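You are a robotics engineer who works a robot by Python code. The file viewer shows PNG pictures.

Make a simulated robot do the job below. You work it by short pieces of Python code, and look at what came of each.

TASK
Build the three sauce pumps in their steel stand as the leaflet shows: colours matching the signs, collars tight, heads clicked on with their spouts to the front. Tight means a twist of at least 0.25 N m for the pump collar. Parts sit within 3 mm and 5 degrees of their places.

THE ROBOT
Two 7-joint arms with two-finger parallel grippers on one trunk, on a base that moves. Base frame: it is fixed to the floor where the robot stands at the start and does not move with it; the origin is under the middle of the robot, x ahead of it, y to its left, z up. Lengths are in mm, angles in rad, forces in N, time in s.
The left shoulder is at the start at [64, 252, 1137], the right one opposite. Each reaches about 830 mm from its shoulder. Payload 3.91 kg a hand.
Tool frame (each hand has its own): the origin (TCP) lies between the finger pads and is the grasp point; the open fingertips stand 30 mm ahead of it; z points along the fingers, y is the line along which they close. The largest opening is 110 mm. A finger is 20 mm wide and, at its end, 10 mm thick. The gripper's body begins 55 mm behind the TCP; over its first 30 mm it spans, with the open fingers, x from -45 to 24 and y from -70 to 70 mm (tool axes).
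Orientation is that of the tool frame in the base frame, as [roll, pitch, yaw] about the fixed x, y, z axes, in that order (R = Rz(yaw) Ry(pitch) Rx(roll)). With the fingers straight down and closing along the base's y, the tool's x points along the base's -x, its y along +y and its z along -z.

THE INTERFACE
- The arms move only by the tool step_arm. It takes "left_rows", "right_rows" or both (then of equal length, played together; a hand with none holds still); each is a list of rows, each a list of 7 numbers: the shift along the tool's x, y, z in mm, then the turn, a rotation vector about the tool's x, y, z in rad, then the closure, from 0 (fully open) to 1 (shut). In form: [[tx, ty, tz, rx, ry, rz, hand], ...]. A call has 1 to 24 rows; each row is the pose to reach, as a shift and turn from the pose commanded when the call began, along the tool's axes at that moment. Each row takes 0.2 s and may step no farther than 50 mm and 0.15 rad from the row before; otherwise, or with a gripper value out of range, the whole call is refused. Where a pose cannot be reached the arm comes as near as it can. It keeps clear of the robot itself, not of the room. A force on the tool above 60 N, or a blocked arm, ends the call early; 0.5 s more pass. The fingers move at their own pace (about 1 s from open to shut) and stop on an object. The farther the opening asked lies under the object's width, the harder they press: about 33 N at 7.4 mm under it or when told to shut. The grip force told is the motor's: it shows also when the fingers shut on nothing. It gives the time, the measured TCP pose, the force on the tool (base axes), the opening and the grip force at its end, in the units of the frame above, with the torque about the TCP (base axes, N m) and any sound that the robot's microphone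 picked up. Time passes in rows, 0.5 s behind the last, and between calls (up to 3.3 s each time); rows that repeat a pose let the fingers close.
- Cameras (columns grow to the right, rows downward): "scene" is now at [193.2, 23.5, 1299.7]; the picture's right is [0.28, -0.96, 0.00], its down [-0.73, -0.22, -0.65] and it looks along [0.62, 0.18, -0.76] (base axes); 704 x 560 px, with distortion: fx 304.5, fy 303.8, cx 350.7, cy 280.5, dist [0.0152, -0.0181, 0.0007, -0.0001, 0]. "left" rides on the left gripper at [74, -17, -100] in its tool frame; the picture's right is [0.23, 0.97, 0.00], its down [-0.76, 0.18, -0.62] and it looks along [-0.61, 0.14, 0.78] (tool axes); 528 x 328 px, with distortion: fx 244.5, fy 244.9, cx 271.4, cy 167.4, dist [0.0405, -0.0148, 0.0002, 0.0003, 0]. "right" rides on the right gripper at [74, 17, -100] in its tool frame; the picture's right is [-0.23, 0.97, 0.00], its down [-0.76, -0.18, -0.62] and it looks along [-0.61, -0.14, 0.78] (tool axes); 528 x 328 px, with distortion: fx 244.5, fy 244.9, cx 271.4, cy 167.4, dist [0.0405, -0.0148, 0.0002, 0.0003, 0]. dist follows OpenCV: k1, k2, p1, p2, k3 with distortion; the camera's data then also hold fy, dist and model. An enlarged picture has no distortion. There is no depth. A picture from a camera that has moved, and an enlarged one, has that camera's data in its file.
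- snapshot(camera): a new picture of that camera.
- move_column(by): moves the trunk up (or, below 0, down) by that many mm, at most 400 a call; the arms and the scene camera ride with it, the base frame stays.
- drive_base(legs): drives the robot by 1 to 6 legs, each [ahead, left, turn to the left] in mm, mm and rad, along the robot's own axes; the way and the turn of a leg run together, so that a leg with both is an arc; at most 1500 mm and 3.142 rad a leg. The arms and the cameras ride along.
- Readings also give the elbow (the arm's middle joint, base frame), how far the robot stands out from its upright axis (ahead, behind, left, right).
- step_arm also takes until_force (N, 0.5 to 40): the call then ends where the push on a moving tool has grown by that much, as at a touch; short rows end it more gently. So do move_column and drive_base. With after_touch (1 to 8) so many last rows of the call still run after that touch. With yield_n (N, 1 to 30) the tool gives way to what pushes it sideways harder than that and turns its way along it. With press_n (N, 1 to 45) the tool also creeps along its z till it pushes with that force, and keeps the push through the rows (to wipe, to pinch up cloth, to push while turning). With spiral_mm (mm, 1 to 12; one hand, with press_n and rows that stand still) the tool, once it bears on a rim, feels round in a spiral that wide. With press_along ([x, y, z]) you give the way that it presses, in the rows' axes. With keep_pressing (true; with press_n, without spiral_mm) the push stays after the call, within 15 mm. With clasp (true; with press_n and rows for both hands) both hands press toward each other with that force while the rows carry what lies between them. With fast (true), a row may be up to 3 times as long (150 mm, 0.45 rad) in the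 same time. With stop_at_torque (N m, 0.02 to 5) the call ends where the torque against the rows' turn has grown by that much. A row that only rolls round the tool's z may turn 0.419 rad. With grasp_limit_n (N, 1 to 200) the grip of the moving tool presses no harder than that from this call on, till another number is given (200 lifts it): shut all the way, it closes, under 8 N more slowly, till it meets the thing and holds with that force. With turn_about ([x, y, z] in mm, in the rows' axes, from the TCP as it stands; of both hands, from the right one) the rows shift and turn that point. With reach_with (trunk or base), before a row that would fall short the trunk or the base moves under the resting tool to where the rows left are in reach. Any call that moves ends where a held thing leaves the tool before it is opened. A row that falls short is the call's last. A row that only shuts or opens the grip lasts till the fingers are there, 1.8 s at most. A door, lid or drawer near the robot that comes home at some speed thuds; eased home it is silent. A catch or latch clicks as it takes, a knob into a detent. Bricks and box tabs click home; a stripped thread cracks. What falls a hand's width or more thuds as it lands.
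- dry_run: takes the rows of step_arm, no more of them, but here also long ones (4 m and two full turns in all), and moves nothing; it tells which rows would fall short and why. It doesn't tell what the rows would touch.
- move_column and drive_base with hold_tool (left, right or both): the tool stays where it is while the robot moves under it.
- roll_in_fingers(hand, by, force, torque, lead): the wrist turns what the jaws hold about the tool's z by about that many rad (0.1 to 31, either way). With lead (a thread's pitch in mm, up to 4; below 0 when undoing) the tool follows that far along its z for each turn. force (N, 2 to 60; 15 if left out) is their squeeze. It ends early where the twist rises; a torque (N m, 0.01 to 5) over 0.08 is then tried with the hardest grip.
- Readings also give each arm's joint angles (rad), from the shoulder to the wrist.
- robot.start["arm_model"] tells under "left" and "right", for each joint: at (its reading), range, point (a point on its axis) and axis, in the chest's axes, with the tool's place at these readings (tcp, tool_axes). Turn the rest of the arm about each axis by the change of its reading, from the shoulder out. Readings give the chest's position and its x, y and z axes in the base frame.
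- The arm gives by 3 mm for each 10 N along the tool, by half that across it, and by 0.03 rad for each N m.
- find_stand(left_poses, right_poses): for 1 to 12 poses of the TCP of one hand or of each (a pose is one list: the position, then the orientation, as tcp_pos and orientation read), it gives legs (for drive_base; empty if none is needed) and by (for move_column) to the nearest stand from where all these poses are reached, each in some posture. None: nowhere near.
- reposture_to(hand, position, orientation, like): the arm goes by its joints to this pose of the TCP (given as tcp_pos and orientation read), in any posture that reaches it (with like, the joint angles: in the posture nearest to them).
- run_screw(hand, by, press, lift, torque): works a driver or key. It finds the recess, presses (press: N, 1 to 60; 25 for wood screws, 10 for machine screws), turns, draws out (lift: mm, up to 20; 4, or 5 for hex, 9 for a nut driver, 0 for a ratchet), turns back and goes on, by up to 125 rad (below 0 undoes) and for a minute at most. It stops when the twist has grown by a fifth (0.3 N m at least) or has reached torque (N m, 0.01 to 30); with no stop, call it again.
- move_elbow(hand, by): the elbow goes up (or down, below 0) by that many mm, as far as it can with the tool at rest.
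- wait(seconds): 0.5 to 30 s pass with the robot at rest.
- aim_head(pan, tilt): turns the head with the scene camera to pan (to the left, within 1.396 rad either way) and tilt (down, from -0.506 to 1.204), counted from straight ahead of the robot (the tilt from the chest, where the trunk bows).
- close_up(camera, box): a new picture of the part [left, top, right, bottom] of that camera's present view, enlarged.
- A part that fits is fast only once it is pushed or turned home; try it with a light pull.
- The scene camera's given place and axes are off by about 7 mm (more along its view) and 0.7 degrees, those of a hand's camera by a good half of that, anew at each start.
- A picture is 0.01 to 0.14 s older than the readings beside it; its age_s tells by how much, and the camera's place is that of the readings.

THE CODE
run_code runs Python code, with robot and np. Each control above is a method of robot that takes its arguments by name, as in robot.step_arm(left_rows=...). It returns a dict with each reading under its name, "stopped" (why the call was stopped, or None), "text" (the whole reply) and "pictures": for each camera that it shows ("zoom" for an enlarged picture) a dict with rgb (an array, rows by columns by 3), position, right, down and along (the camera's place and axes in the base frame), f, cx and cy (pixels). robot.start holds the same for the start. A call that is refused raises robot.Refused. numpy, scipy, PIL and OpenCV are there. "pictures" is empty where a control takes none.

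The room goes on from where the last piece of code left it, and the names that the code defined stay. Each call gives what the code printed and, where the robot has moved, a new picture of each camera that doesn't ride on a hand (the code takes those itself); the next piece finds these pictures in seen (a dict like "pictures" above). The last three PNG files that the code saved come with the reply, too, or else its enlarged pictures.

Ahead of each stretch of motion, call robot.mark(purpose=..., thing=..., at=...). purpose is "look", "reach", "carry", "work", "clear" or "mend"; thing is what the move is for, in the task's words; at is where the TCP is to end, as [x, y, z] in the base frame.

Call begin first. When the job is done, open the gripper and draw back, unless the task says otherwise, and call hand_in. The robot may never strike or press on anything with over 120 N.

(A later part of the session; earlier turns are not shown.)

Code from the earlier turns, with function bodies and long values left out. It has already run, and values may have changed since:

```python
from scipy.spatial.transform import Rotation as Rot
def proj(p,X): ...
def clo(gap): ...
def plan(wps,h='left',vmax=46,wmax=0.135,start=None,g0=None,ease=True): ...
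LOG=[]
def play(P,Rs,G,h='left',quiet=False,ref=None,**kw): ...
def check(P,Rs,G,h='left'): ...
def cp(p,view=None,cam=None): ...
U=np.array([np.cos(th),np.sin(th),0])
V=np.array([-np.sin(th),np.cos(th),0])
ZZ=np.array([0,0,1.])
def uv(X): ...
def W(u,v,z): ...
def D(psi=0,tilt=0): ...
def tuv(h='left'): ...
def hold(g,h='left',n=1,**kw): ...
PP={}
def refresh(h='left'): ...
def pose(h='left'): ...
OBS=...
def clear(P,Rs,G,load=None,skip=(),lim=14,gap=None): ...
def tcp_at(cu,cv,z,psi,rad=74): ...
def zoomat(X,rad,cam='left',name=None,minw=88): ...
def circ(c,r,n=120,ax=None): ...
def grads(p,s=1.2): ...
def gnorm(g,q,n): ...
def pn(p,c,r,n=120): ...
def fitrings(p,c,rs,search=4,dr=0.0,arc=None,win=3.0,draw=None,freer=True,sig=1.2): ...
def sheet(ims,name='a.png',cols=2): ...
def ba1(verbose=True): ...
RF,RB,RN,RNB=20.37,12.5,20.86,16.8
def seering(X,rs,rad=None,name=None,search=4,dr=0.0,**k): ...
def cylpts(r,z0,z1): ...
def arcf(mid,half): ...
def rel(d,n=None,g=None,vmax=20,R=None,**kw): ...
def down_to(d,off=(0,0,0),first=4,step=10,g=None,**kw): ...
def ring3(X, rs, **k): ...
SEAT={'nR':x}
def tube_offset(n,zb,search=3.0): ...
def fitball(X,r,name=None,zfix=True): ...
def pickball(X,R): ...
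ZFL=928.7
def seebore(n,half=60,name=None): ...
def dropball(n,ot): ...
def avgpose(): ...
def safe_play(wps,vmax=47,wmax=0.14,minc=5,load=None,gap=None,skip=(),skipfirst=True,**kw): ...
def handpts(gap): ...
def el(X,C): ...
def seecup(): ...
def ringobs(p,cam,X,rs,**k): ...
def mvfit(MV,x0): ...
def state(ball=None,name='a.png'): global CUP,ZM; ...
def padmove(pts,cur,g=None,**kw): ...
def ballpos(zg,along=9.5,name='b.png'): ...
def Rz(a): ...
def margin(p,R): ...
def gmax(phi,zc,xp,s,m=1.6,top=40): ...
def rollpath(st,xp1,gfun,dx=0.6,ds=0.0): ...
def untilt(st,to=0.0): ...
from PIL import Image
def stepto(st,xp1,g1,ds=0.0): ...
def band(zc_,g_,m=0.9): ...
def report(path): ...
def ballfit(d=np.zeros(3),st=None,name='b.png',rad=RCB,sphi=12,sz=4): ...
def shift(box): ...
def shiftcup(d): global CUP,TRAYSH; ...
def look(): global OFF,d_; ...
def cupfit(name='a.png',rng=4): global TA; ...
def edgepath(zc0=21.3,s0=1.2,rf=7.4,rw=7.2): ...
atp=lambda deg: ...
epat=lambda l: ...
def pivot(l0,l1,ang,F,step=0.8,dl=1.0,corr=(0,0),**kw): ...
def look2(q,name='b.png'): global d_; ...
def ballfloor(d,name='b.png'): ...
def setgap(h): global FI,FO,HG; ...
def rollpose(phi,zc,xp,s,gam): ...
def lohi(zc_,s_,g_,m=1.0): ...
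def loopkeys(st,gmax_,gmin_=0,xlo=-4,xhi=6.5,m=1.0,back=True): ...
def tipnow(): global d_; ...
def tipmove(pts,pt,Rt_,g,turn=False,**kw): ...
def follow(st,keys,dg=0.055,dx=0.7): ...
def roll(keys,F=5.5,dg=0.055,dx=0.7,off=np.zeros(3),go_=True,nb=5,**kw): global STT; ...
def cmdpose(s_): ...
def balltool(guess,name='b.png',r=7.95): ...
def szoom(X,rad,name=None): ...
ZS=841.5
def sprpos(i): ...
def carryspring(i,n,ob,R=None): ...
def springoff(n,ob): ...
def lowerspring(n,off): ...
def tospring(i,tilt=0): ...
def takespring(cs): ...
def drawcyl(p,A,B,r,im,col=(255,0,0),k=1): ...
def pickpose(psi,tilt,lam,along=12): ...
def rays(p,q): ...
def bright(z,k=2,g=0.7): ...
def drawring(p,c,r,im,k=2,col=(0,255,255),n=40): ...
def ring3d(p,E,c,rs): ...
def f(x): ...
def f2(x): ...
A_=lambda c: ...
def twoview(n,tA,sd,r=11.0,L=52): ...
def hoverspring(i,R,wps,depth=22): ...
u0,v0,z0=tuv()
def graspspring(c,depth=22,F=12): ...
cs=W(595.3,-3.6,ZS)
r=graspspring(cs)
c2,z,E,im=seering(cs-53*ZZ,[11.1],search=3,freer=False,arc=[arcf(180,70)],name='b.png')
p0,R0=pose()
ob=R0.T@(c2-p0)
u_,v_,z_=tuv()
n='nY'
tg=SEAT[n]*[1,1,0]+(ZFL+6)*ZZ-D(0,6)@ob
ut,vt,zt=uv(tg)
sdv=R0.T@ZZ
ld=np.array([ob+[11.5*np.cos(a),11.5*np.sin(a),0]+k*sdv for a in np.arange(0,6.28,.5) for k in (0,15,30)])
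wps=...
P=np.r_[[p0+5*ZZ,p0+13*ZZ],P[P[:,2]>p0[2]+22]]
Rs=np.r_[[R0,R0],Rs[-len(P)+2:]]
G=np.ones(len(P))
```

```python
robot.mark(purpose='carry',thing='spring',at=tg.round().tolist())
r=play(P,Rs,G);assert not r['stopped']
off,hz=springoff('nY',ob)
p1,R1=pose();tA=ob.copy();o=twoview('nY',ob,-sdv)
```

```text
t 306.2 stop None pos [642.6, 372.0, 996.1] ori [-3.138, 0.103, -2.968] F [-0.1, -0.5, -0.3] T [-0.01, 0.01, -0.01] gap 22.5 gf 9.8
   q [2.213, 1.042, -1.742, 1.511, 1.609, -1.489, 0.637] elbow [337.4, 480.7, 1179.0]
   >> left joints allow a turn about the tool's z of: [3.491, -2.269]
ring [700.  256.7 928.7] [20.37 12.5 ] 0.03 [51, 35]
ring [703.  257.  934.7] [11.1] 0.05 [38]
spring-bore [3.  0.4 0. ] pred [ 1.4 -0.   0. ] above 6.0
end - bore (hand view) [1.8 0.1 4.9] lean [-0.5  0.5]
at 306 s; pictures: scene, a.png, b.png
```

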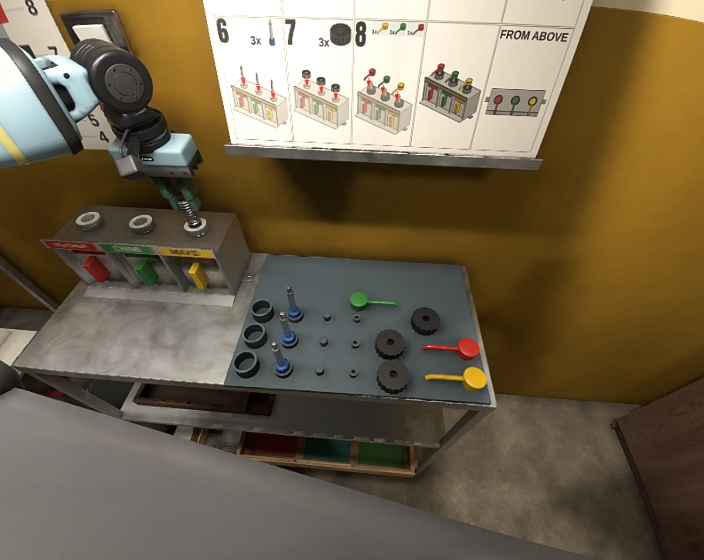

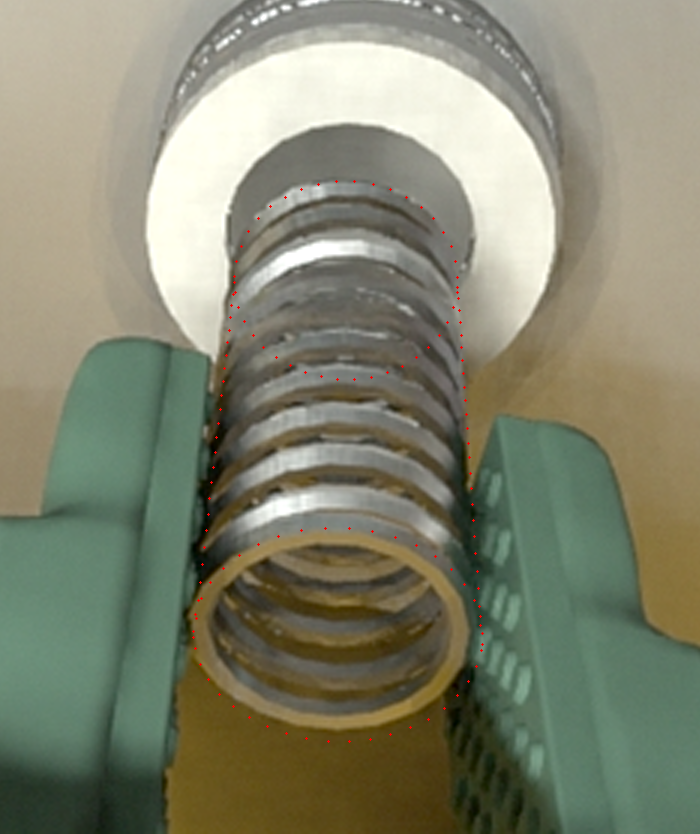

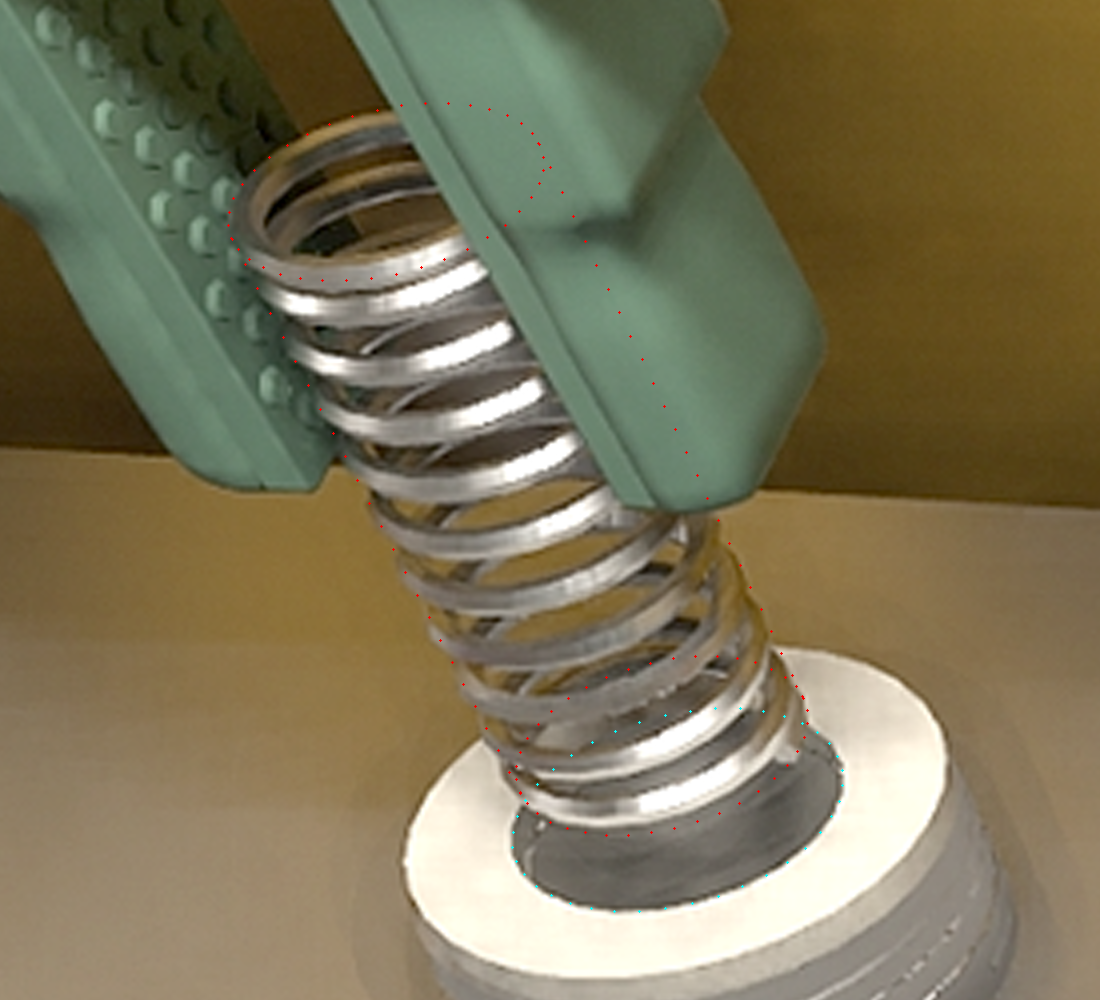

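```python
r=lowerspring('nY',W(1.6,0.1,0))
# pistons, from the scene camera
ims=[];PIS={}
for i in range(3):
    o=OBS['pis%d'%i];X=W(o[1],o[2],835);zs,ps=szoom(X,55);im=bright(zs,1,0.8)
    drawcyl(ps,W(o[1],o[2],806),W(o[1],o[2],870),5.8,im);drawcyl(ps,W(o[1],o[2],788),W(o[1],o[2],806),12,im,col=(255,255,0));drawring(ps,W(o[1],o[2],883),4.3,im,k=1);ims.append(im)
sheet(ims,cols=3)
```

```text
t 307.4 stop stopped in row 4 (left hand): the force on the tool changed by as much as was asked; the commanded pose now lies on the row's line, as far along as the tool got pos [640.8, 372.0, 989.5] ori [-3.139, 0.105, -2.968] F [0.1, -0.1, -0.9] T [0.01, -0.04, 0.01] gap 22.5 gf 10.0
   q [2.231, 1.045, -1.777, 1.527, 1.614, -1.466, 0.646] elbow [336.5, 480.8, 1181.7]
   >> left joints allow a turn about the tool's z of: [3.491, -2.269] | stopped in row 4 (left hand): the force on the tool changed by as much as was asked; the commanded pose now lies on the row's line, as far along as the tool got
at 307 s; pictures: scene
```

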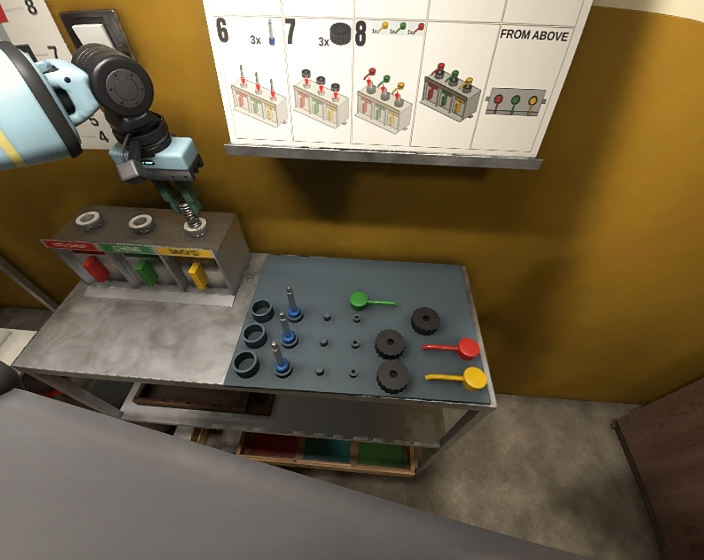

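```python
o=twoview('nY',ob,-sdv);print(tuv())
```

```text
end - bore (hand view) [-0.1 -0.3 -0.3] lean [-0.7  0.4]
[696.5 255.2 990.2]
at 307 s; pictures: a.png, b.png
```

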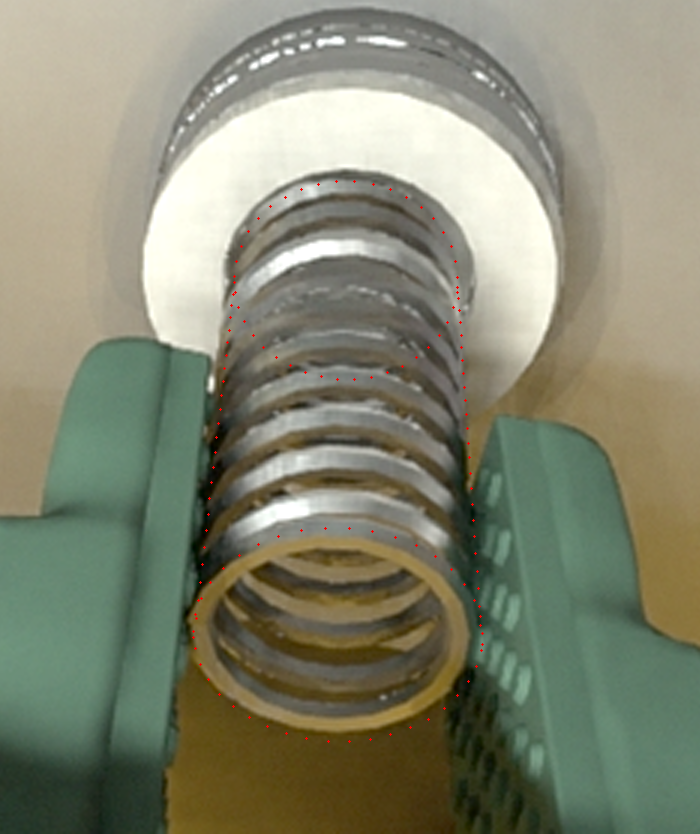

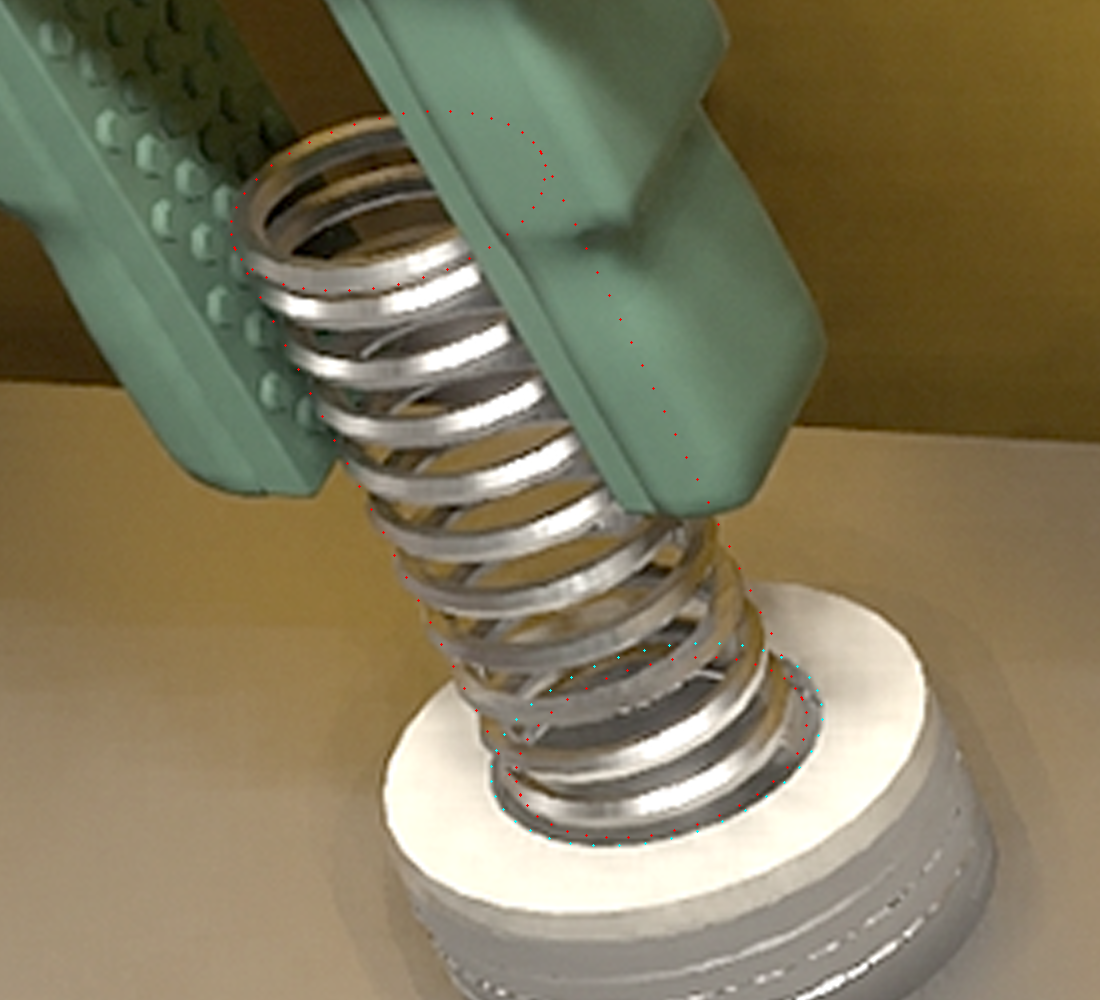

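```python
p0,R0=pose();low=min((p0+R0@np.array([s,0,30.]))[2] for s in(-10,10))-ZFL;d=low-3.5;q=p0+0.7*U+0.45*V
P=np.array([q+0.6*ZZ,q-1*ZZ,q-3*ZZ]+[q-x_*ZZ for x_ in np.linspace(7,d,5)])
robot.mark(purpose='carry',thing='spring',at=P[-1].round().tolist())
r=play(P,np.array([R0]*len(P)),np.ones(len(P)),until_force=5)
if not r['stopped']:
    robot.mark(purpose='clear',thing='spring',at=pose()[0].round().tolist());hold(clo(30),n=1);zoomat(SEAT['nY']*[1,1,0]+ZFL*ZZ,30,name='c.png')
    sheet(ims,name='a.png',cols=3)
else: o=twoview('nY',ob,-sdv)
```

```text
t 309.4 stop None pos [642.6, 372.5, 963.0] ori [-3.139, 0.103, -2.968] F [0.3, -0.8, -0.8] T [0.02, -0.03, -0.02] gap 22.5 gf 9.8
   q [2.178, 1.047, -1.782, 1.527, 1.592, -1.415, 0.648] elbow [337.3, 479.8, 1170.5]
   >> left joints allow a turn about the tool's z of: [3.665, -2.269]
t 309.8 stop None pos [642.5, 372.5, 963.1] ori [-3.139, 0.103, -2.968] F [0.7, -0.1, -0.7] T [-0.03, -0.01, -0.01] gap 29.4 gf 0.0
   q [2.178, 1.047, -1.782, 1.525, 1.592, -1.415, 0.648] elbow [337.3, 479.8, 1170.5]
   >> left joints allow a turn about the tool's z of: [3.665, -2.269]
at 310 s; pictures: scene, c.png
```

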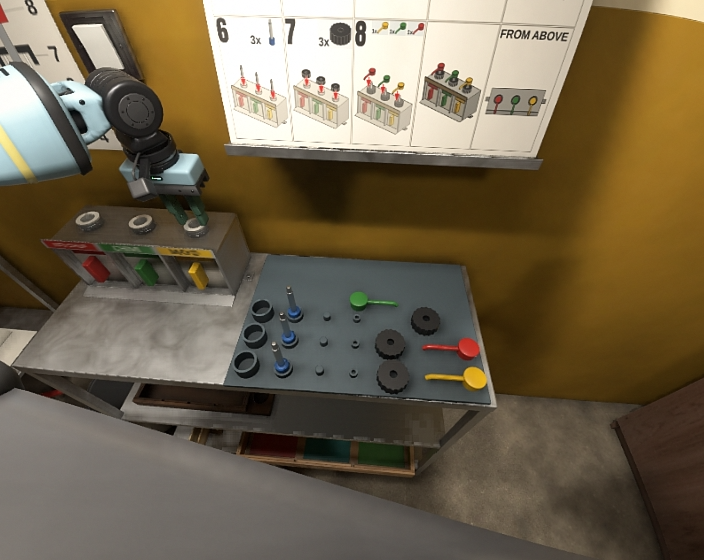

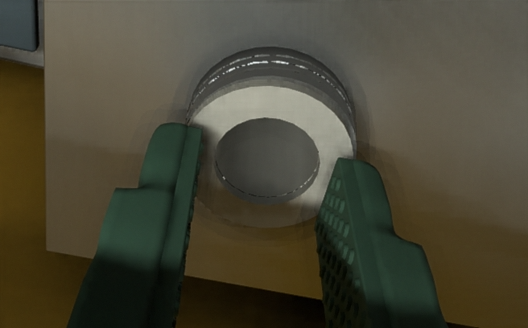

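```python
o=OBS['pis1'];X=W(o[1],o[2],835);zs,ps=szoom(X,55);im=bright(zs,2,0.8)
for i in range(3):
    o=OBS['pis%d'%i]
    drawcyl(ps,W(o[1],o[2],806),W(o[1],o[2],870),5.8,im,k=2);drawcyl(ps,W(o[1],o[2],788),W(o[1],o[2],806),12,im,col=(255,255,0),k=2);drawring(ps,W(o[1],o[2],883),3,im,k=2)
Image.fromarray(im).save('a.png')
print([k for k in ('Z1','Z2','Z3','Z4','Z5','Z6','Z7','Z8','Z9') if k in globals()])
def rgb(z): 
    if 'pictures' in z: z=z['pictures']['zoom']
    return z['rgb']
sheet([rgb(globals()[k]) for k in ('Z1','Z2','Z3','Z4','Z5','Z6')],name='b.png',cols=3)
im=Image.open('b.png');im.thumbnail((1600,1200));im.save('b.png')
```

```text
['Z1', 'Z2', 'Z3', 'Z4', 'Z5', 'Z6', 'Z7', 'Z8', 'Z9']
at 310 s; pictures: a.png, b.png
```

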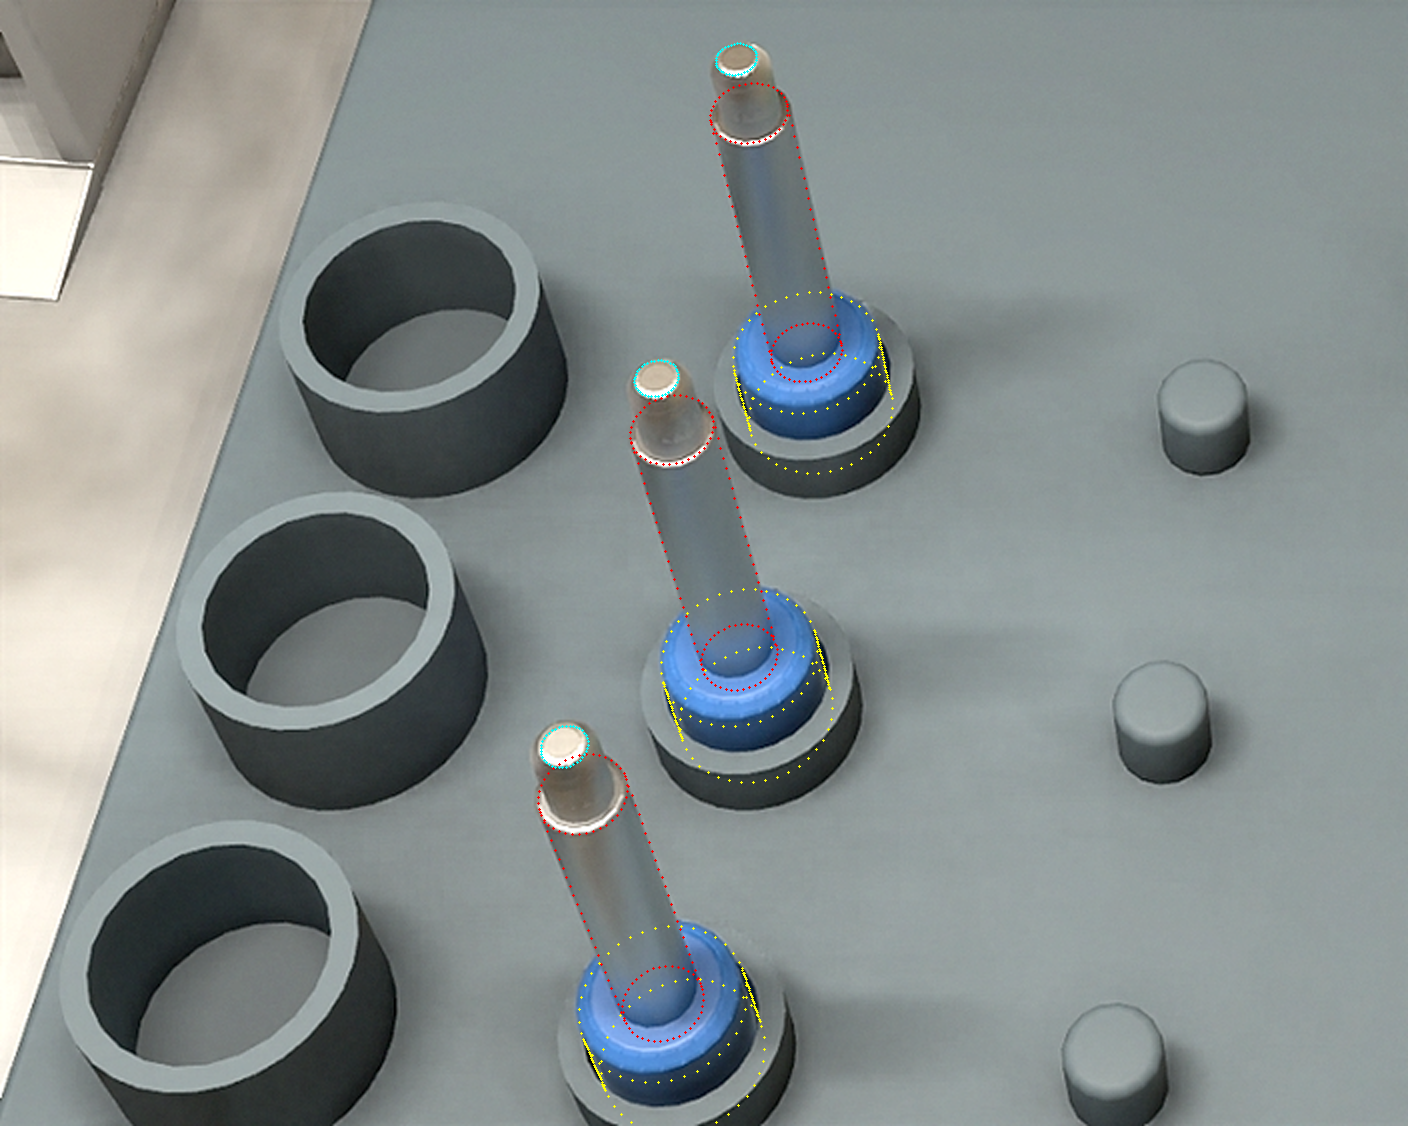

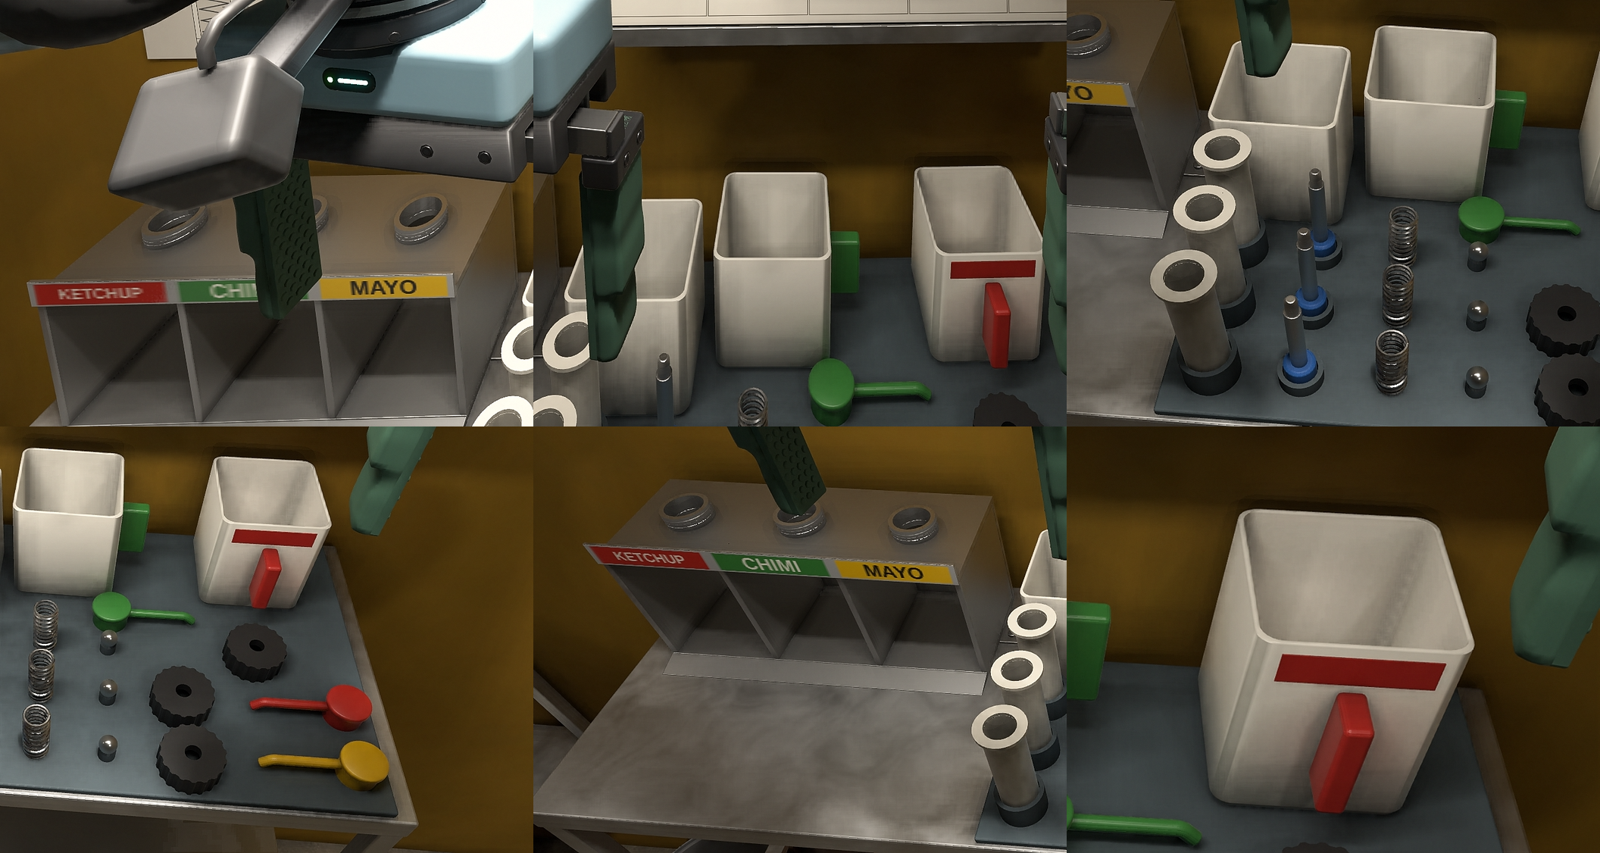

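```python
RT6=D(0,6);ZPT=883.0
def pispos(i): o=OBS['pis%d'%i];return W(o[1],o[2],ZPT)
def pisgrip(c,R): return c-22*ZZ-R[:,2]*22
def hoverpiston(i,via,R=RT6):
    X=pispos(i);g_=pisgrip(X,R);robot.mark(purpose='reach',thing='piston',at=g_.round().tolist())
    safe_play(via+[(g_+16*ZZ,R,clo(34))],minc=5)
    c,z,E,im1=seering(X-13*ZZ,[5.7],search=2.5,freer=False,arc=[arcf(180,85)],rad=12)
    c2,z,E,im2=seering(X-86*ZZ,[16.4],search=3,freer=True,arc=[arcf(180,100)])
    zz_=zoomat(X-45*ZZ,40);im=bright(zz_,1);drawcyl(cp(zz_,cam='left'),c,c-64*ZZ,5.7,im);drawcyl(cp(zz_,cam='left'),c-64*ZZ,c-82*ZZ,12,im)
    sheet([im1,im2,im]);print(tuv());return c+13*ZZ
u0,v0,z0=tuv()
c=hoverpiston(0,[(W(u0-10,v0-6,z0+16),None,clo(32)),(W(600,190,985),None,None),(W(510,85,965),RT6,clo(34)),(W(482,61,935),None,None)])
```

```text
({('finger', 'neck0'): (8.1, 0), ('finger', 'pis0'): (11.1, 7)}, 'wrist dist', 305, 490) 9
t 312.2 stop None pos [461.0, 141.3, 898.2] ori [3.141, 0.101, -2.97] F [0.0, 0.7, -0.8] T [0.0, 0.01, 0.0] gap 33.5 gf 0.1
   q [2.086, 0.833, -1.861, 2.321, 1.333, -1.375, 1.688] elbow [389.7, 436.5, 1155.3]
   >> left joints allow a turn about the tool's z of: [4.712, -1.396]
ring [482.3  61.4 870. ] [5.7] 0.05 [51]
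ring [478.7  59.8 797. ] [15.93] 0.1 [61]
[479.6  60.  898.8]
at 312 s; pictures: scene, a.png
```

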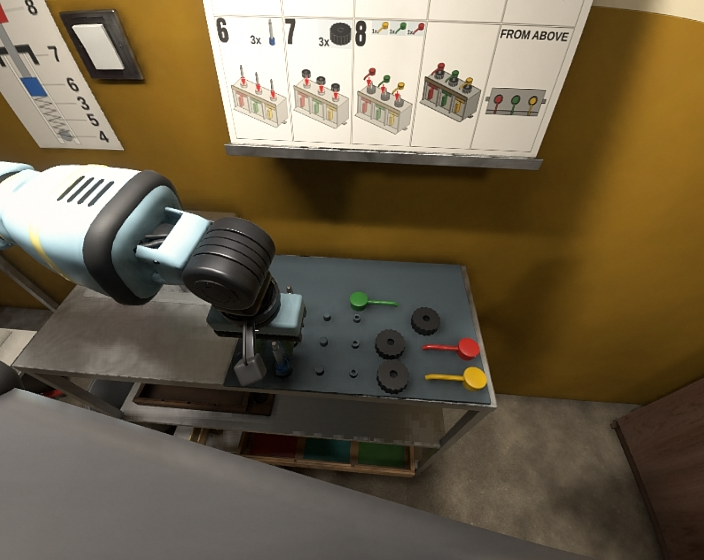

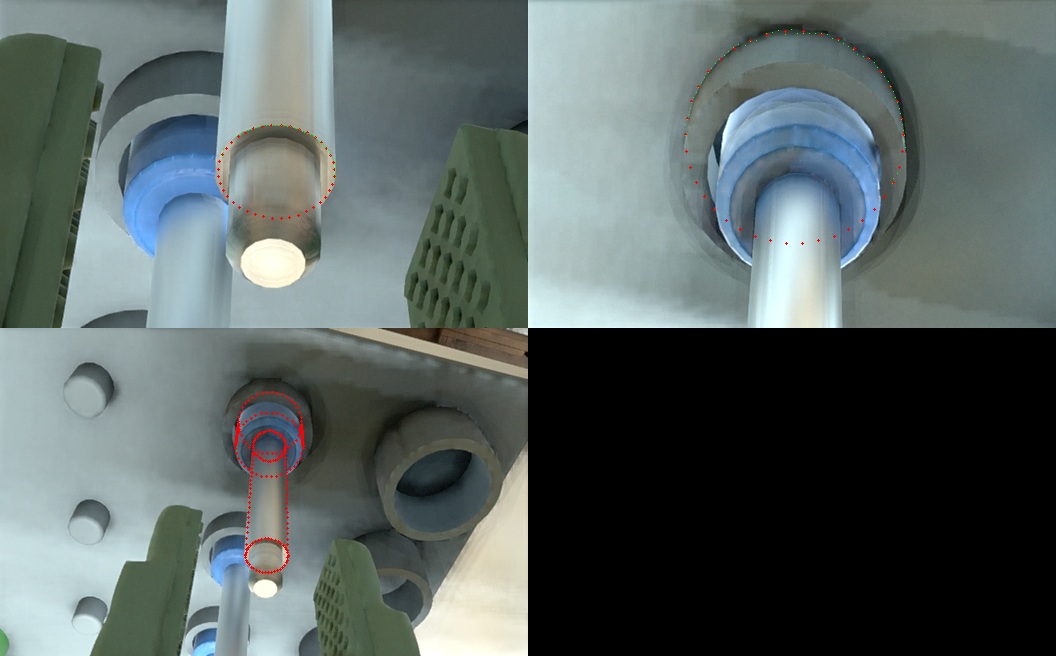

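```python
def grasppiston(c,F=28):
    p0,R0=pose();tg=pisgrip(c,R0);robot.mark(purpose='reach',thing='piston',at=tg.round().tolist())
    P=np.array([p0+(tg-p0)*[1,1,0.55],tg,tg]);r=play(P,np.array([R0]*3),np.array([clo(24),clo(18),1.0]),grasp_limit_n=F);assert 8.5<r['left_finger_gap']<12.2
    p0,R0=pose()
    c1,z,E,im1=seering(c-13*ZZ,[5.7],search=2,freer=False,arc=[arcf(180,80)],rad=12)
    c2,z,E,im2=seering(c-76.5*ZZ,[10.0],search=2,freer=True,arc=[arcf(180,100)],rad=15);sheet([im1,im2],name='c.png')
    return R0.T@(c1-p0),R0.T@(c2-p0),R0.T@ZZ
t1,t2,upv=grasppiston(W(482.2,61.1,ZPT));print(t1.round(2),t2.round(2),upv.round(3),((t1-t2)/np.linalg.norm(t1-t2)).round(3))
```

```text
t 313.4 stop None pos [460.9, 142.5, 882.5] ori [3.14, 0.11, -2.97] F [-0.1, -1.4, -1.1] T [0.01, 0.02, 0.02] gap 10.8 gf 26.3
   q [2.049, 0.833, -1.88, 2.314, 1.276, -1.36, 1.696] elbow [389.6, 433.9, 1144.4]
   >> left joints allow a turn about the tool's z of: [4.712, -1.396]
ring [483.1  60.3 870. ] [5.7] 0.07 [44]
ring [483.1  61.8 806.5] [10.12] 0.09 [43]
[-1.15  0.26 13.09] [ 5.8   1.55 76.22] [-0.11   0.003 -0.994] [-0.109 -0.02  -0.994]
at 313 s; pictures: scene, c.png
```

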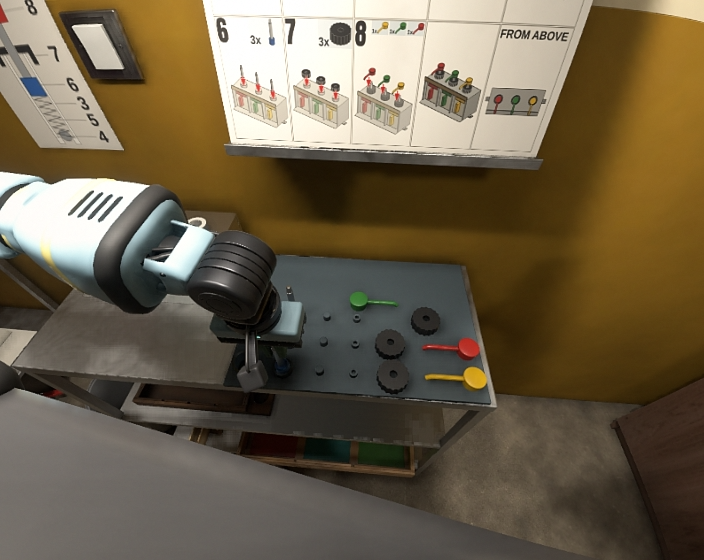

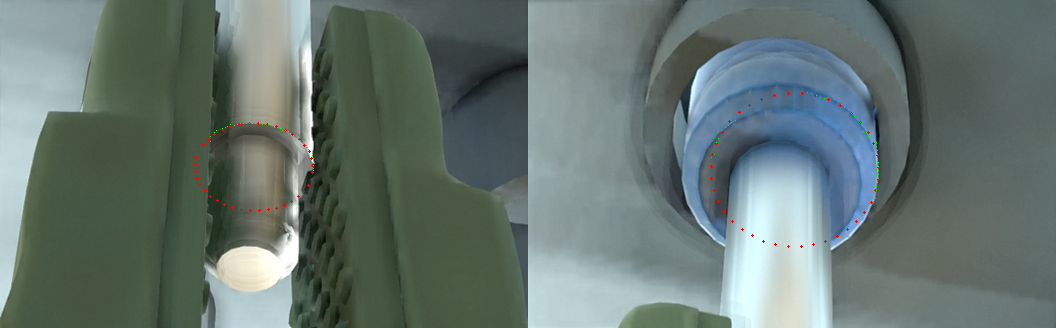

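```python
def carrypiston(i,n,tb,upv):
    for k in ('pis%d','pisb%d'): OBS.pop(k%i,None)
    p0,R0=pose();u_,v_,z_=uv(p0)
    Rn=Rot.align_vectors([ZZ],[RT6@upv])[0].as_matrix()@RT6
    tg=SEAT[n]*[1,1,0]+(ZFL+6)*ZZ-Rn@tb;ut,vt,zt=uv(tg)
    e1=np.array([0,1.,0]);e2=np.cross(upv,e1);ld=np.vstack([circ(tb+upv*k,12 if k<20 else 6,14,(e1,e2)) for k in (0,10,19,35,50)])
    wps=[(W(u_,v_+1,z_+40),None,None),(W(u_+3,v_+30,985),None,None),(W(min(u_+45,603),185,1030),Rn,None),(W(ut-50,max(vt-45,228),zt+20),None,None),(W(ut-8,vt-5,zt+10),None,None),(tg,None,None)]
    if u_<560 and vt>400: wps[2]=(W(u_+45,200,1030),Rn,None)
    P,Rs,G=plan(wps,vmax=38);k=P[:,2]>p0[2]+24;P=np.r_[[p0+5*ZZ,p0+14*ZZ],P[k]];Rs=np.r_[[R0,R0],Rs[k]];G=np.ones(len(P))
    cl=clear(P,Rs,G,load=ld,gap=11,lim=20,skip=('pisc%d'%i,'mat','table'));ck=check(P,Rs,G);print(len(P),cl,ck)
    assert 'every row' in ck and all(v[0]>3.5 for v in cl[0].values())
    robot.mark(purpose='carry',thing='piston',at=tg.round().tolist())
    r=play(P,Rs,G);assert not r['stopped']
def plugview(n,tb,upv):
    p1,R1=pose();XA=p1+R1@tb;a=R1@upv;N_=SEAT[n]*[1,1,0]+ZFL*ZZ
    z=zoomat(XA+2*ZZ,26);ph=cp(z,cam='left');zs,ps=szoom(XA+5*ZZ,30)
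    az=lambda p:np.degrees(np.arctan2((p['position']-N_)@V,(p['position']-N_)@U))
    ch,_,Eh,rh=fitrings(ph,N_,[RF,RB],search=3,arc=[arcf(az(ph),110),arcf(az(ph),50)],freer=False)
    cs_,_,Es,rs_=fitrings(ps,N_,[RF,RB],search=3,arc=[arcf(az(ps),110),arcf(az(ps),70)],freer=False)
    o=XA-ch;print('plug - bore (predicted)',uv(o),'lean',uv(a*100)[:2],'fits',round(rh,2),round(rs_,2))
    im=bright(z,2);drawcyl(ph,XA,XA+19*a,12,im,k=2);drawring(ph,ch,RB,im,k=2);drawring(ph,ch,RF,im,k=2);Image.fromarray(im).save('a.png')
    im=bright(zs,4);drawcyl(ps,cs_+o,cs_+o+19*a,12,im,k=4);drawring(ps,cs_,RB,im,k=4);c_=(proj(ps,XA+6*ZZ)[0]*4).astype(int);Image.fromarray(im[max(0,c_[1]-400):c_[1]+400,max(0,c_[0]-500):c_[0]+500]).save('b.png')
    return dict(o=o,ph=ph,ps=ps,ch=ch,cs=cs_,c_=c_,a=a)
tb=t1*[1,0,1]-82*upv
carrypiston(0,'nR',tb,upv);PV=plugview('nR',tb,upv)
```

```text
18 ({('load', 'neck2'): (4.7, 17)}, 'wrist dist', 299, 583) every row is in reach
t 315.4 stop stopped in row 8 (left hand): the held thing left the tool; the commanded pose is now the measured one pos [471.2, 235.3, 1016.3] ori [3.141, 0.108, -2.972] F [-0.1, -0.2, -1.0] T [0.05, 0.02, -0.02] gap 0.2 gf 25.3
   q [2.316, 1.164, -1.703, 2.32, 1.648, -1.567, 1.319] elbow [296.3, 500.1, 1194.6]
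   >> left joints allow a turn about the tool's z of: [4.189, -1.571] | stopped in row 8 (left hand): the held thing left the tool; the commanded pose is now the measured one
Traceback (most recent call last):
  File "code171", line 25, in <module>
    carrypiston(0,'nR',tb,upv);PV=plugview('nR',tb,upv)
    ~~~~~~~~~~~^^^^^^^^^^^^^^^
  File "code171", line 13, in carrypiston
    r=play(P,Rs,G);assert not r['stopped']
                          ^^^^^^^^^^^^^^^^
AssertionError
at 315 s; pictures: scene
```

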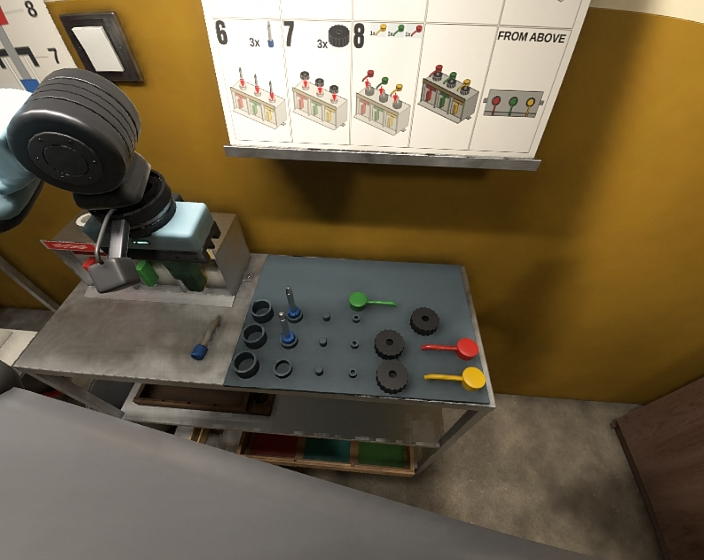

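```python
for i,r_ in enumerate(LOG):
    if r_.get('stopped') and 'left the tool' in r_['stopped']:
        for k in (i-1,i):
            q_=LOG[k];print(k,q_['time_s'],uv(np.array(q_['left_tcp_pos'])),q_['left_finger_gap'],q_['left_grasp_force'],q_['stopped'],[l for l in q_['text'].split('\n') if 'heard' in l])
print([(q_['time_s'],q_['left_finger_gap'],q_['left_grasp_force']) for q_ in LOG if q_['left_grasp_force']>5 and q_['time_s']<165])
z=robot.close_up(camera='scene',box=[150,285,280,388])['pictures']['zoom'];ZP1=z;Image.fromarray(bright(z,2,0.8)).save('a.png')
Image.fromarray(PP['pic']['rgb']).resize((1056,656),Image.LANCZOS).save('b.png')
```

```text
73 158.4 [593.7 -61.3 829.5] 14.8 12.8 None []
74 160.6 [598.  153.2 988.9] 0.1 9.3 stopped in row 9 (left hand): the held thing left the tool; the commanded pose is now the measured one ['heard: thud']
110 278.8 [482.2  -4.2 858.8] 22.5 9.4 None []
111 280.8 [ 524.1  152.5 1010. ] 0.2 8.4 stopped in row 8 (left hand): the held thing left the tool; the commanded pose is now the measured one []
127 313.4 [478.6  60.7 882.5] 10.8 26.3 None []
128 315.4 [ 504.8  150.3 1016.3] 0.2 25.3 stopped in row 8 (left hand): the held thing left the tool; the commanded pose is now the measured one []
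[(12.5, 13.8, 33.2), (14.4, 13.8, 33.3), (18.0, 13.8, 33.3), (19.5, 13.8, 32.9), (21.6, 13.8, 33.4), (22.6, 13.8, 33.1), (29.7, 13.8, 33.5), (31.4, 13.8, 33.2), (37.2, 97.1, 32.6), (38.6, 97.1, 33.1), (42.3, 97.1, 33.1), (43.8, 97.1, 32.9), (49.0, 13.7, 33.0), (52.1, 13.7, 33.3), (58.1, 13.7, 32.8), (59.5, 13.7, 33.5), (69.2, 99.6, 32.8), (73.6, 99.6, 33.0), (75.2, 99.6, 32.7), (81.0, 13.8, 33.1), (82.4, 13.8, 33.1), (88.5, 13.8, 32.6), (89.9, 13.8, 33.0), (95.0, 39.9, 22.4), (98.3, 39.9, 21.8), (99.2, 39.9, 22.2), (104.5, 39.9, 22.4), (110.5, 39.9, 22.4), (113.1, 39.9, 22.3), (118.5, 39.9, 22.3), (123.3, 40.2, 22.3), (125.8, 40.2, 22.4), (131.2, 40.2, 22.2), (136.8, 14.5, 13.1), (140.5, 14.5, 13.2), (141.1, 14.5, 13.3), (147.7, 14.5, 12.6), (150.7, 14.5, 12.5), (151.4, 14.5, 12.3), (158.4, 14.8, 12.8), (160.6, 0.1, 9.3)]
at 317 s; pictures: a.png, b.png
```

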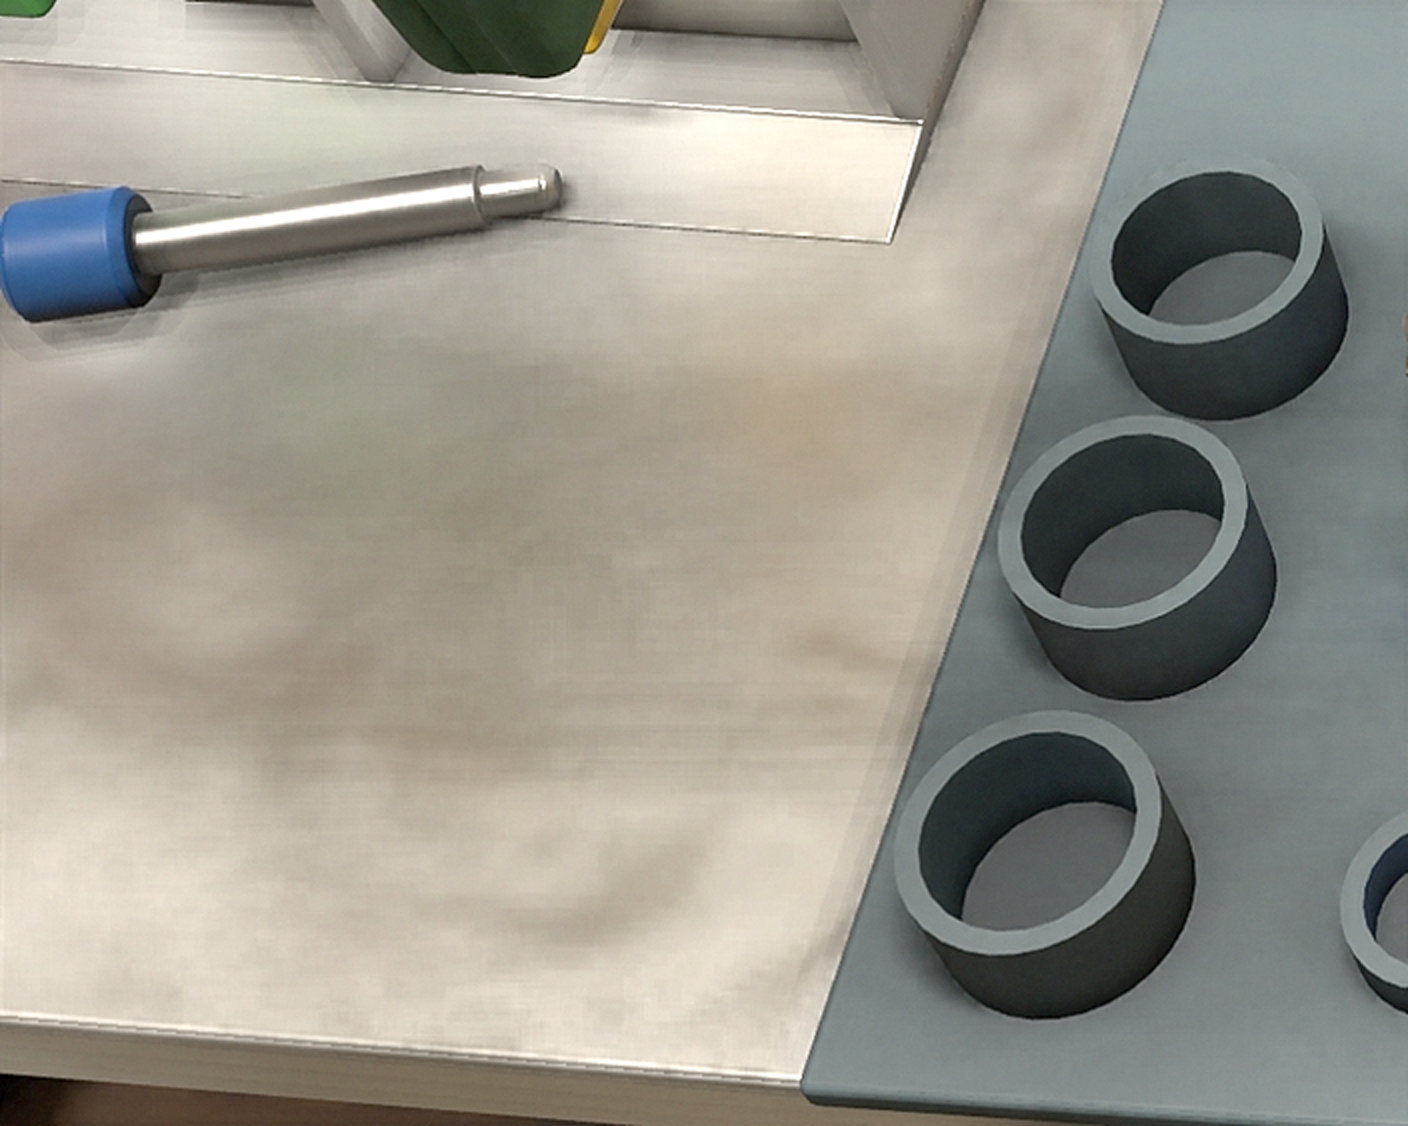

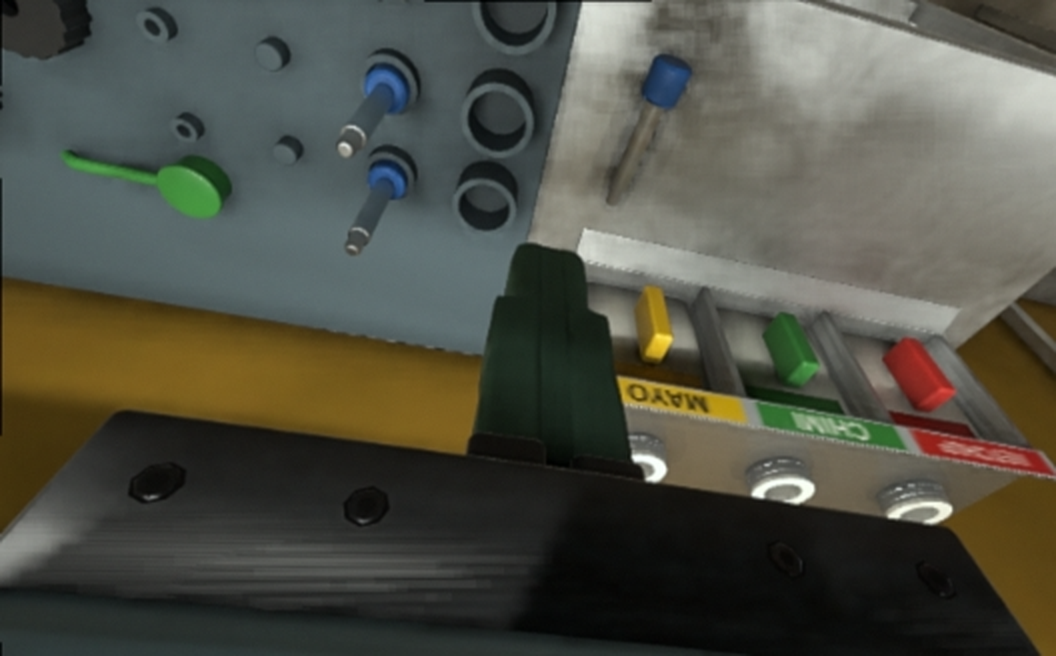

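```python
print(LOG[74]['left_joint angles'])
z=robot.close_up(camera='scene',box=[115,262,232,355]);print(z['text']);z=z['pictures']['zoom'];ZP1=z;Image.fromarray(bright(z,2,0.8)).save('a.png')
refresh();Image.fromarray(PP['pic']['rgb']).resize((1056,656),Image.LANCZOS).save('b.png')
ZP2=zoomat(W(600,300,790),70);Image.fromarray(bright(ZP2,2,0.8)).save('c.png')
```

```text
[1.775, 1.037, -1.173, 2.016, 1.401, -1.716, 1.105]
6.04 times; it has an f, cx and cy of its own
at 317 s; pictures: a.png, b.png, c.png
```

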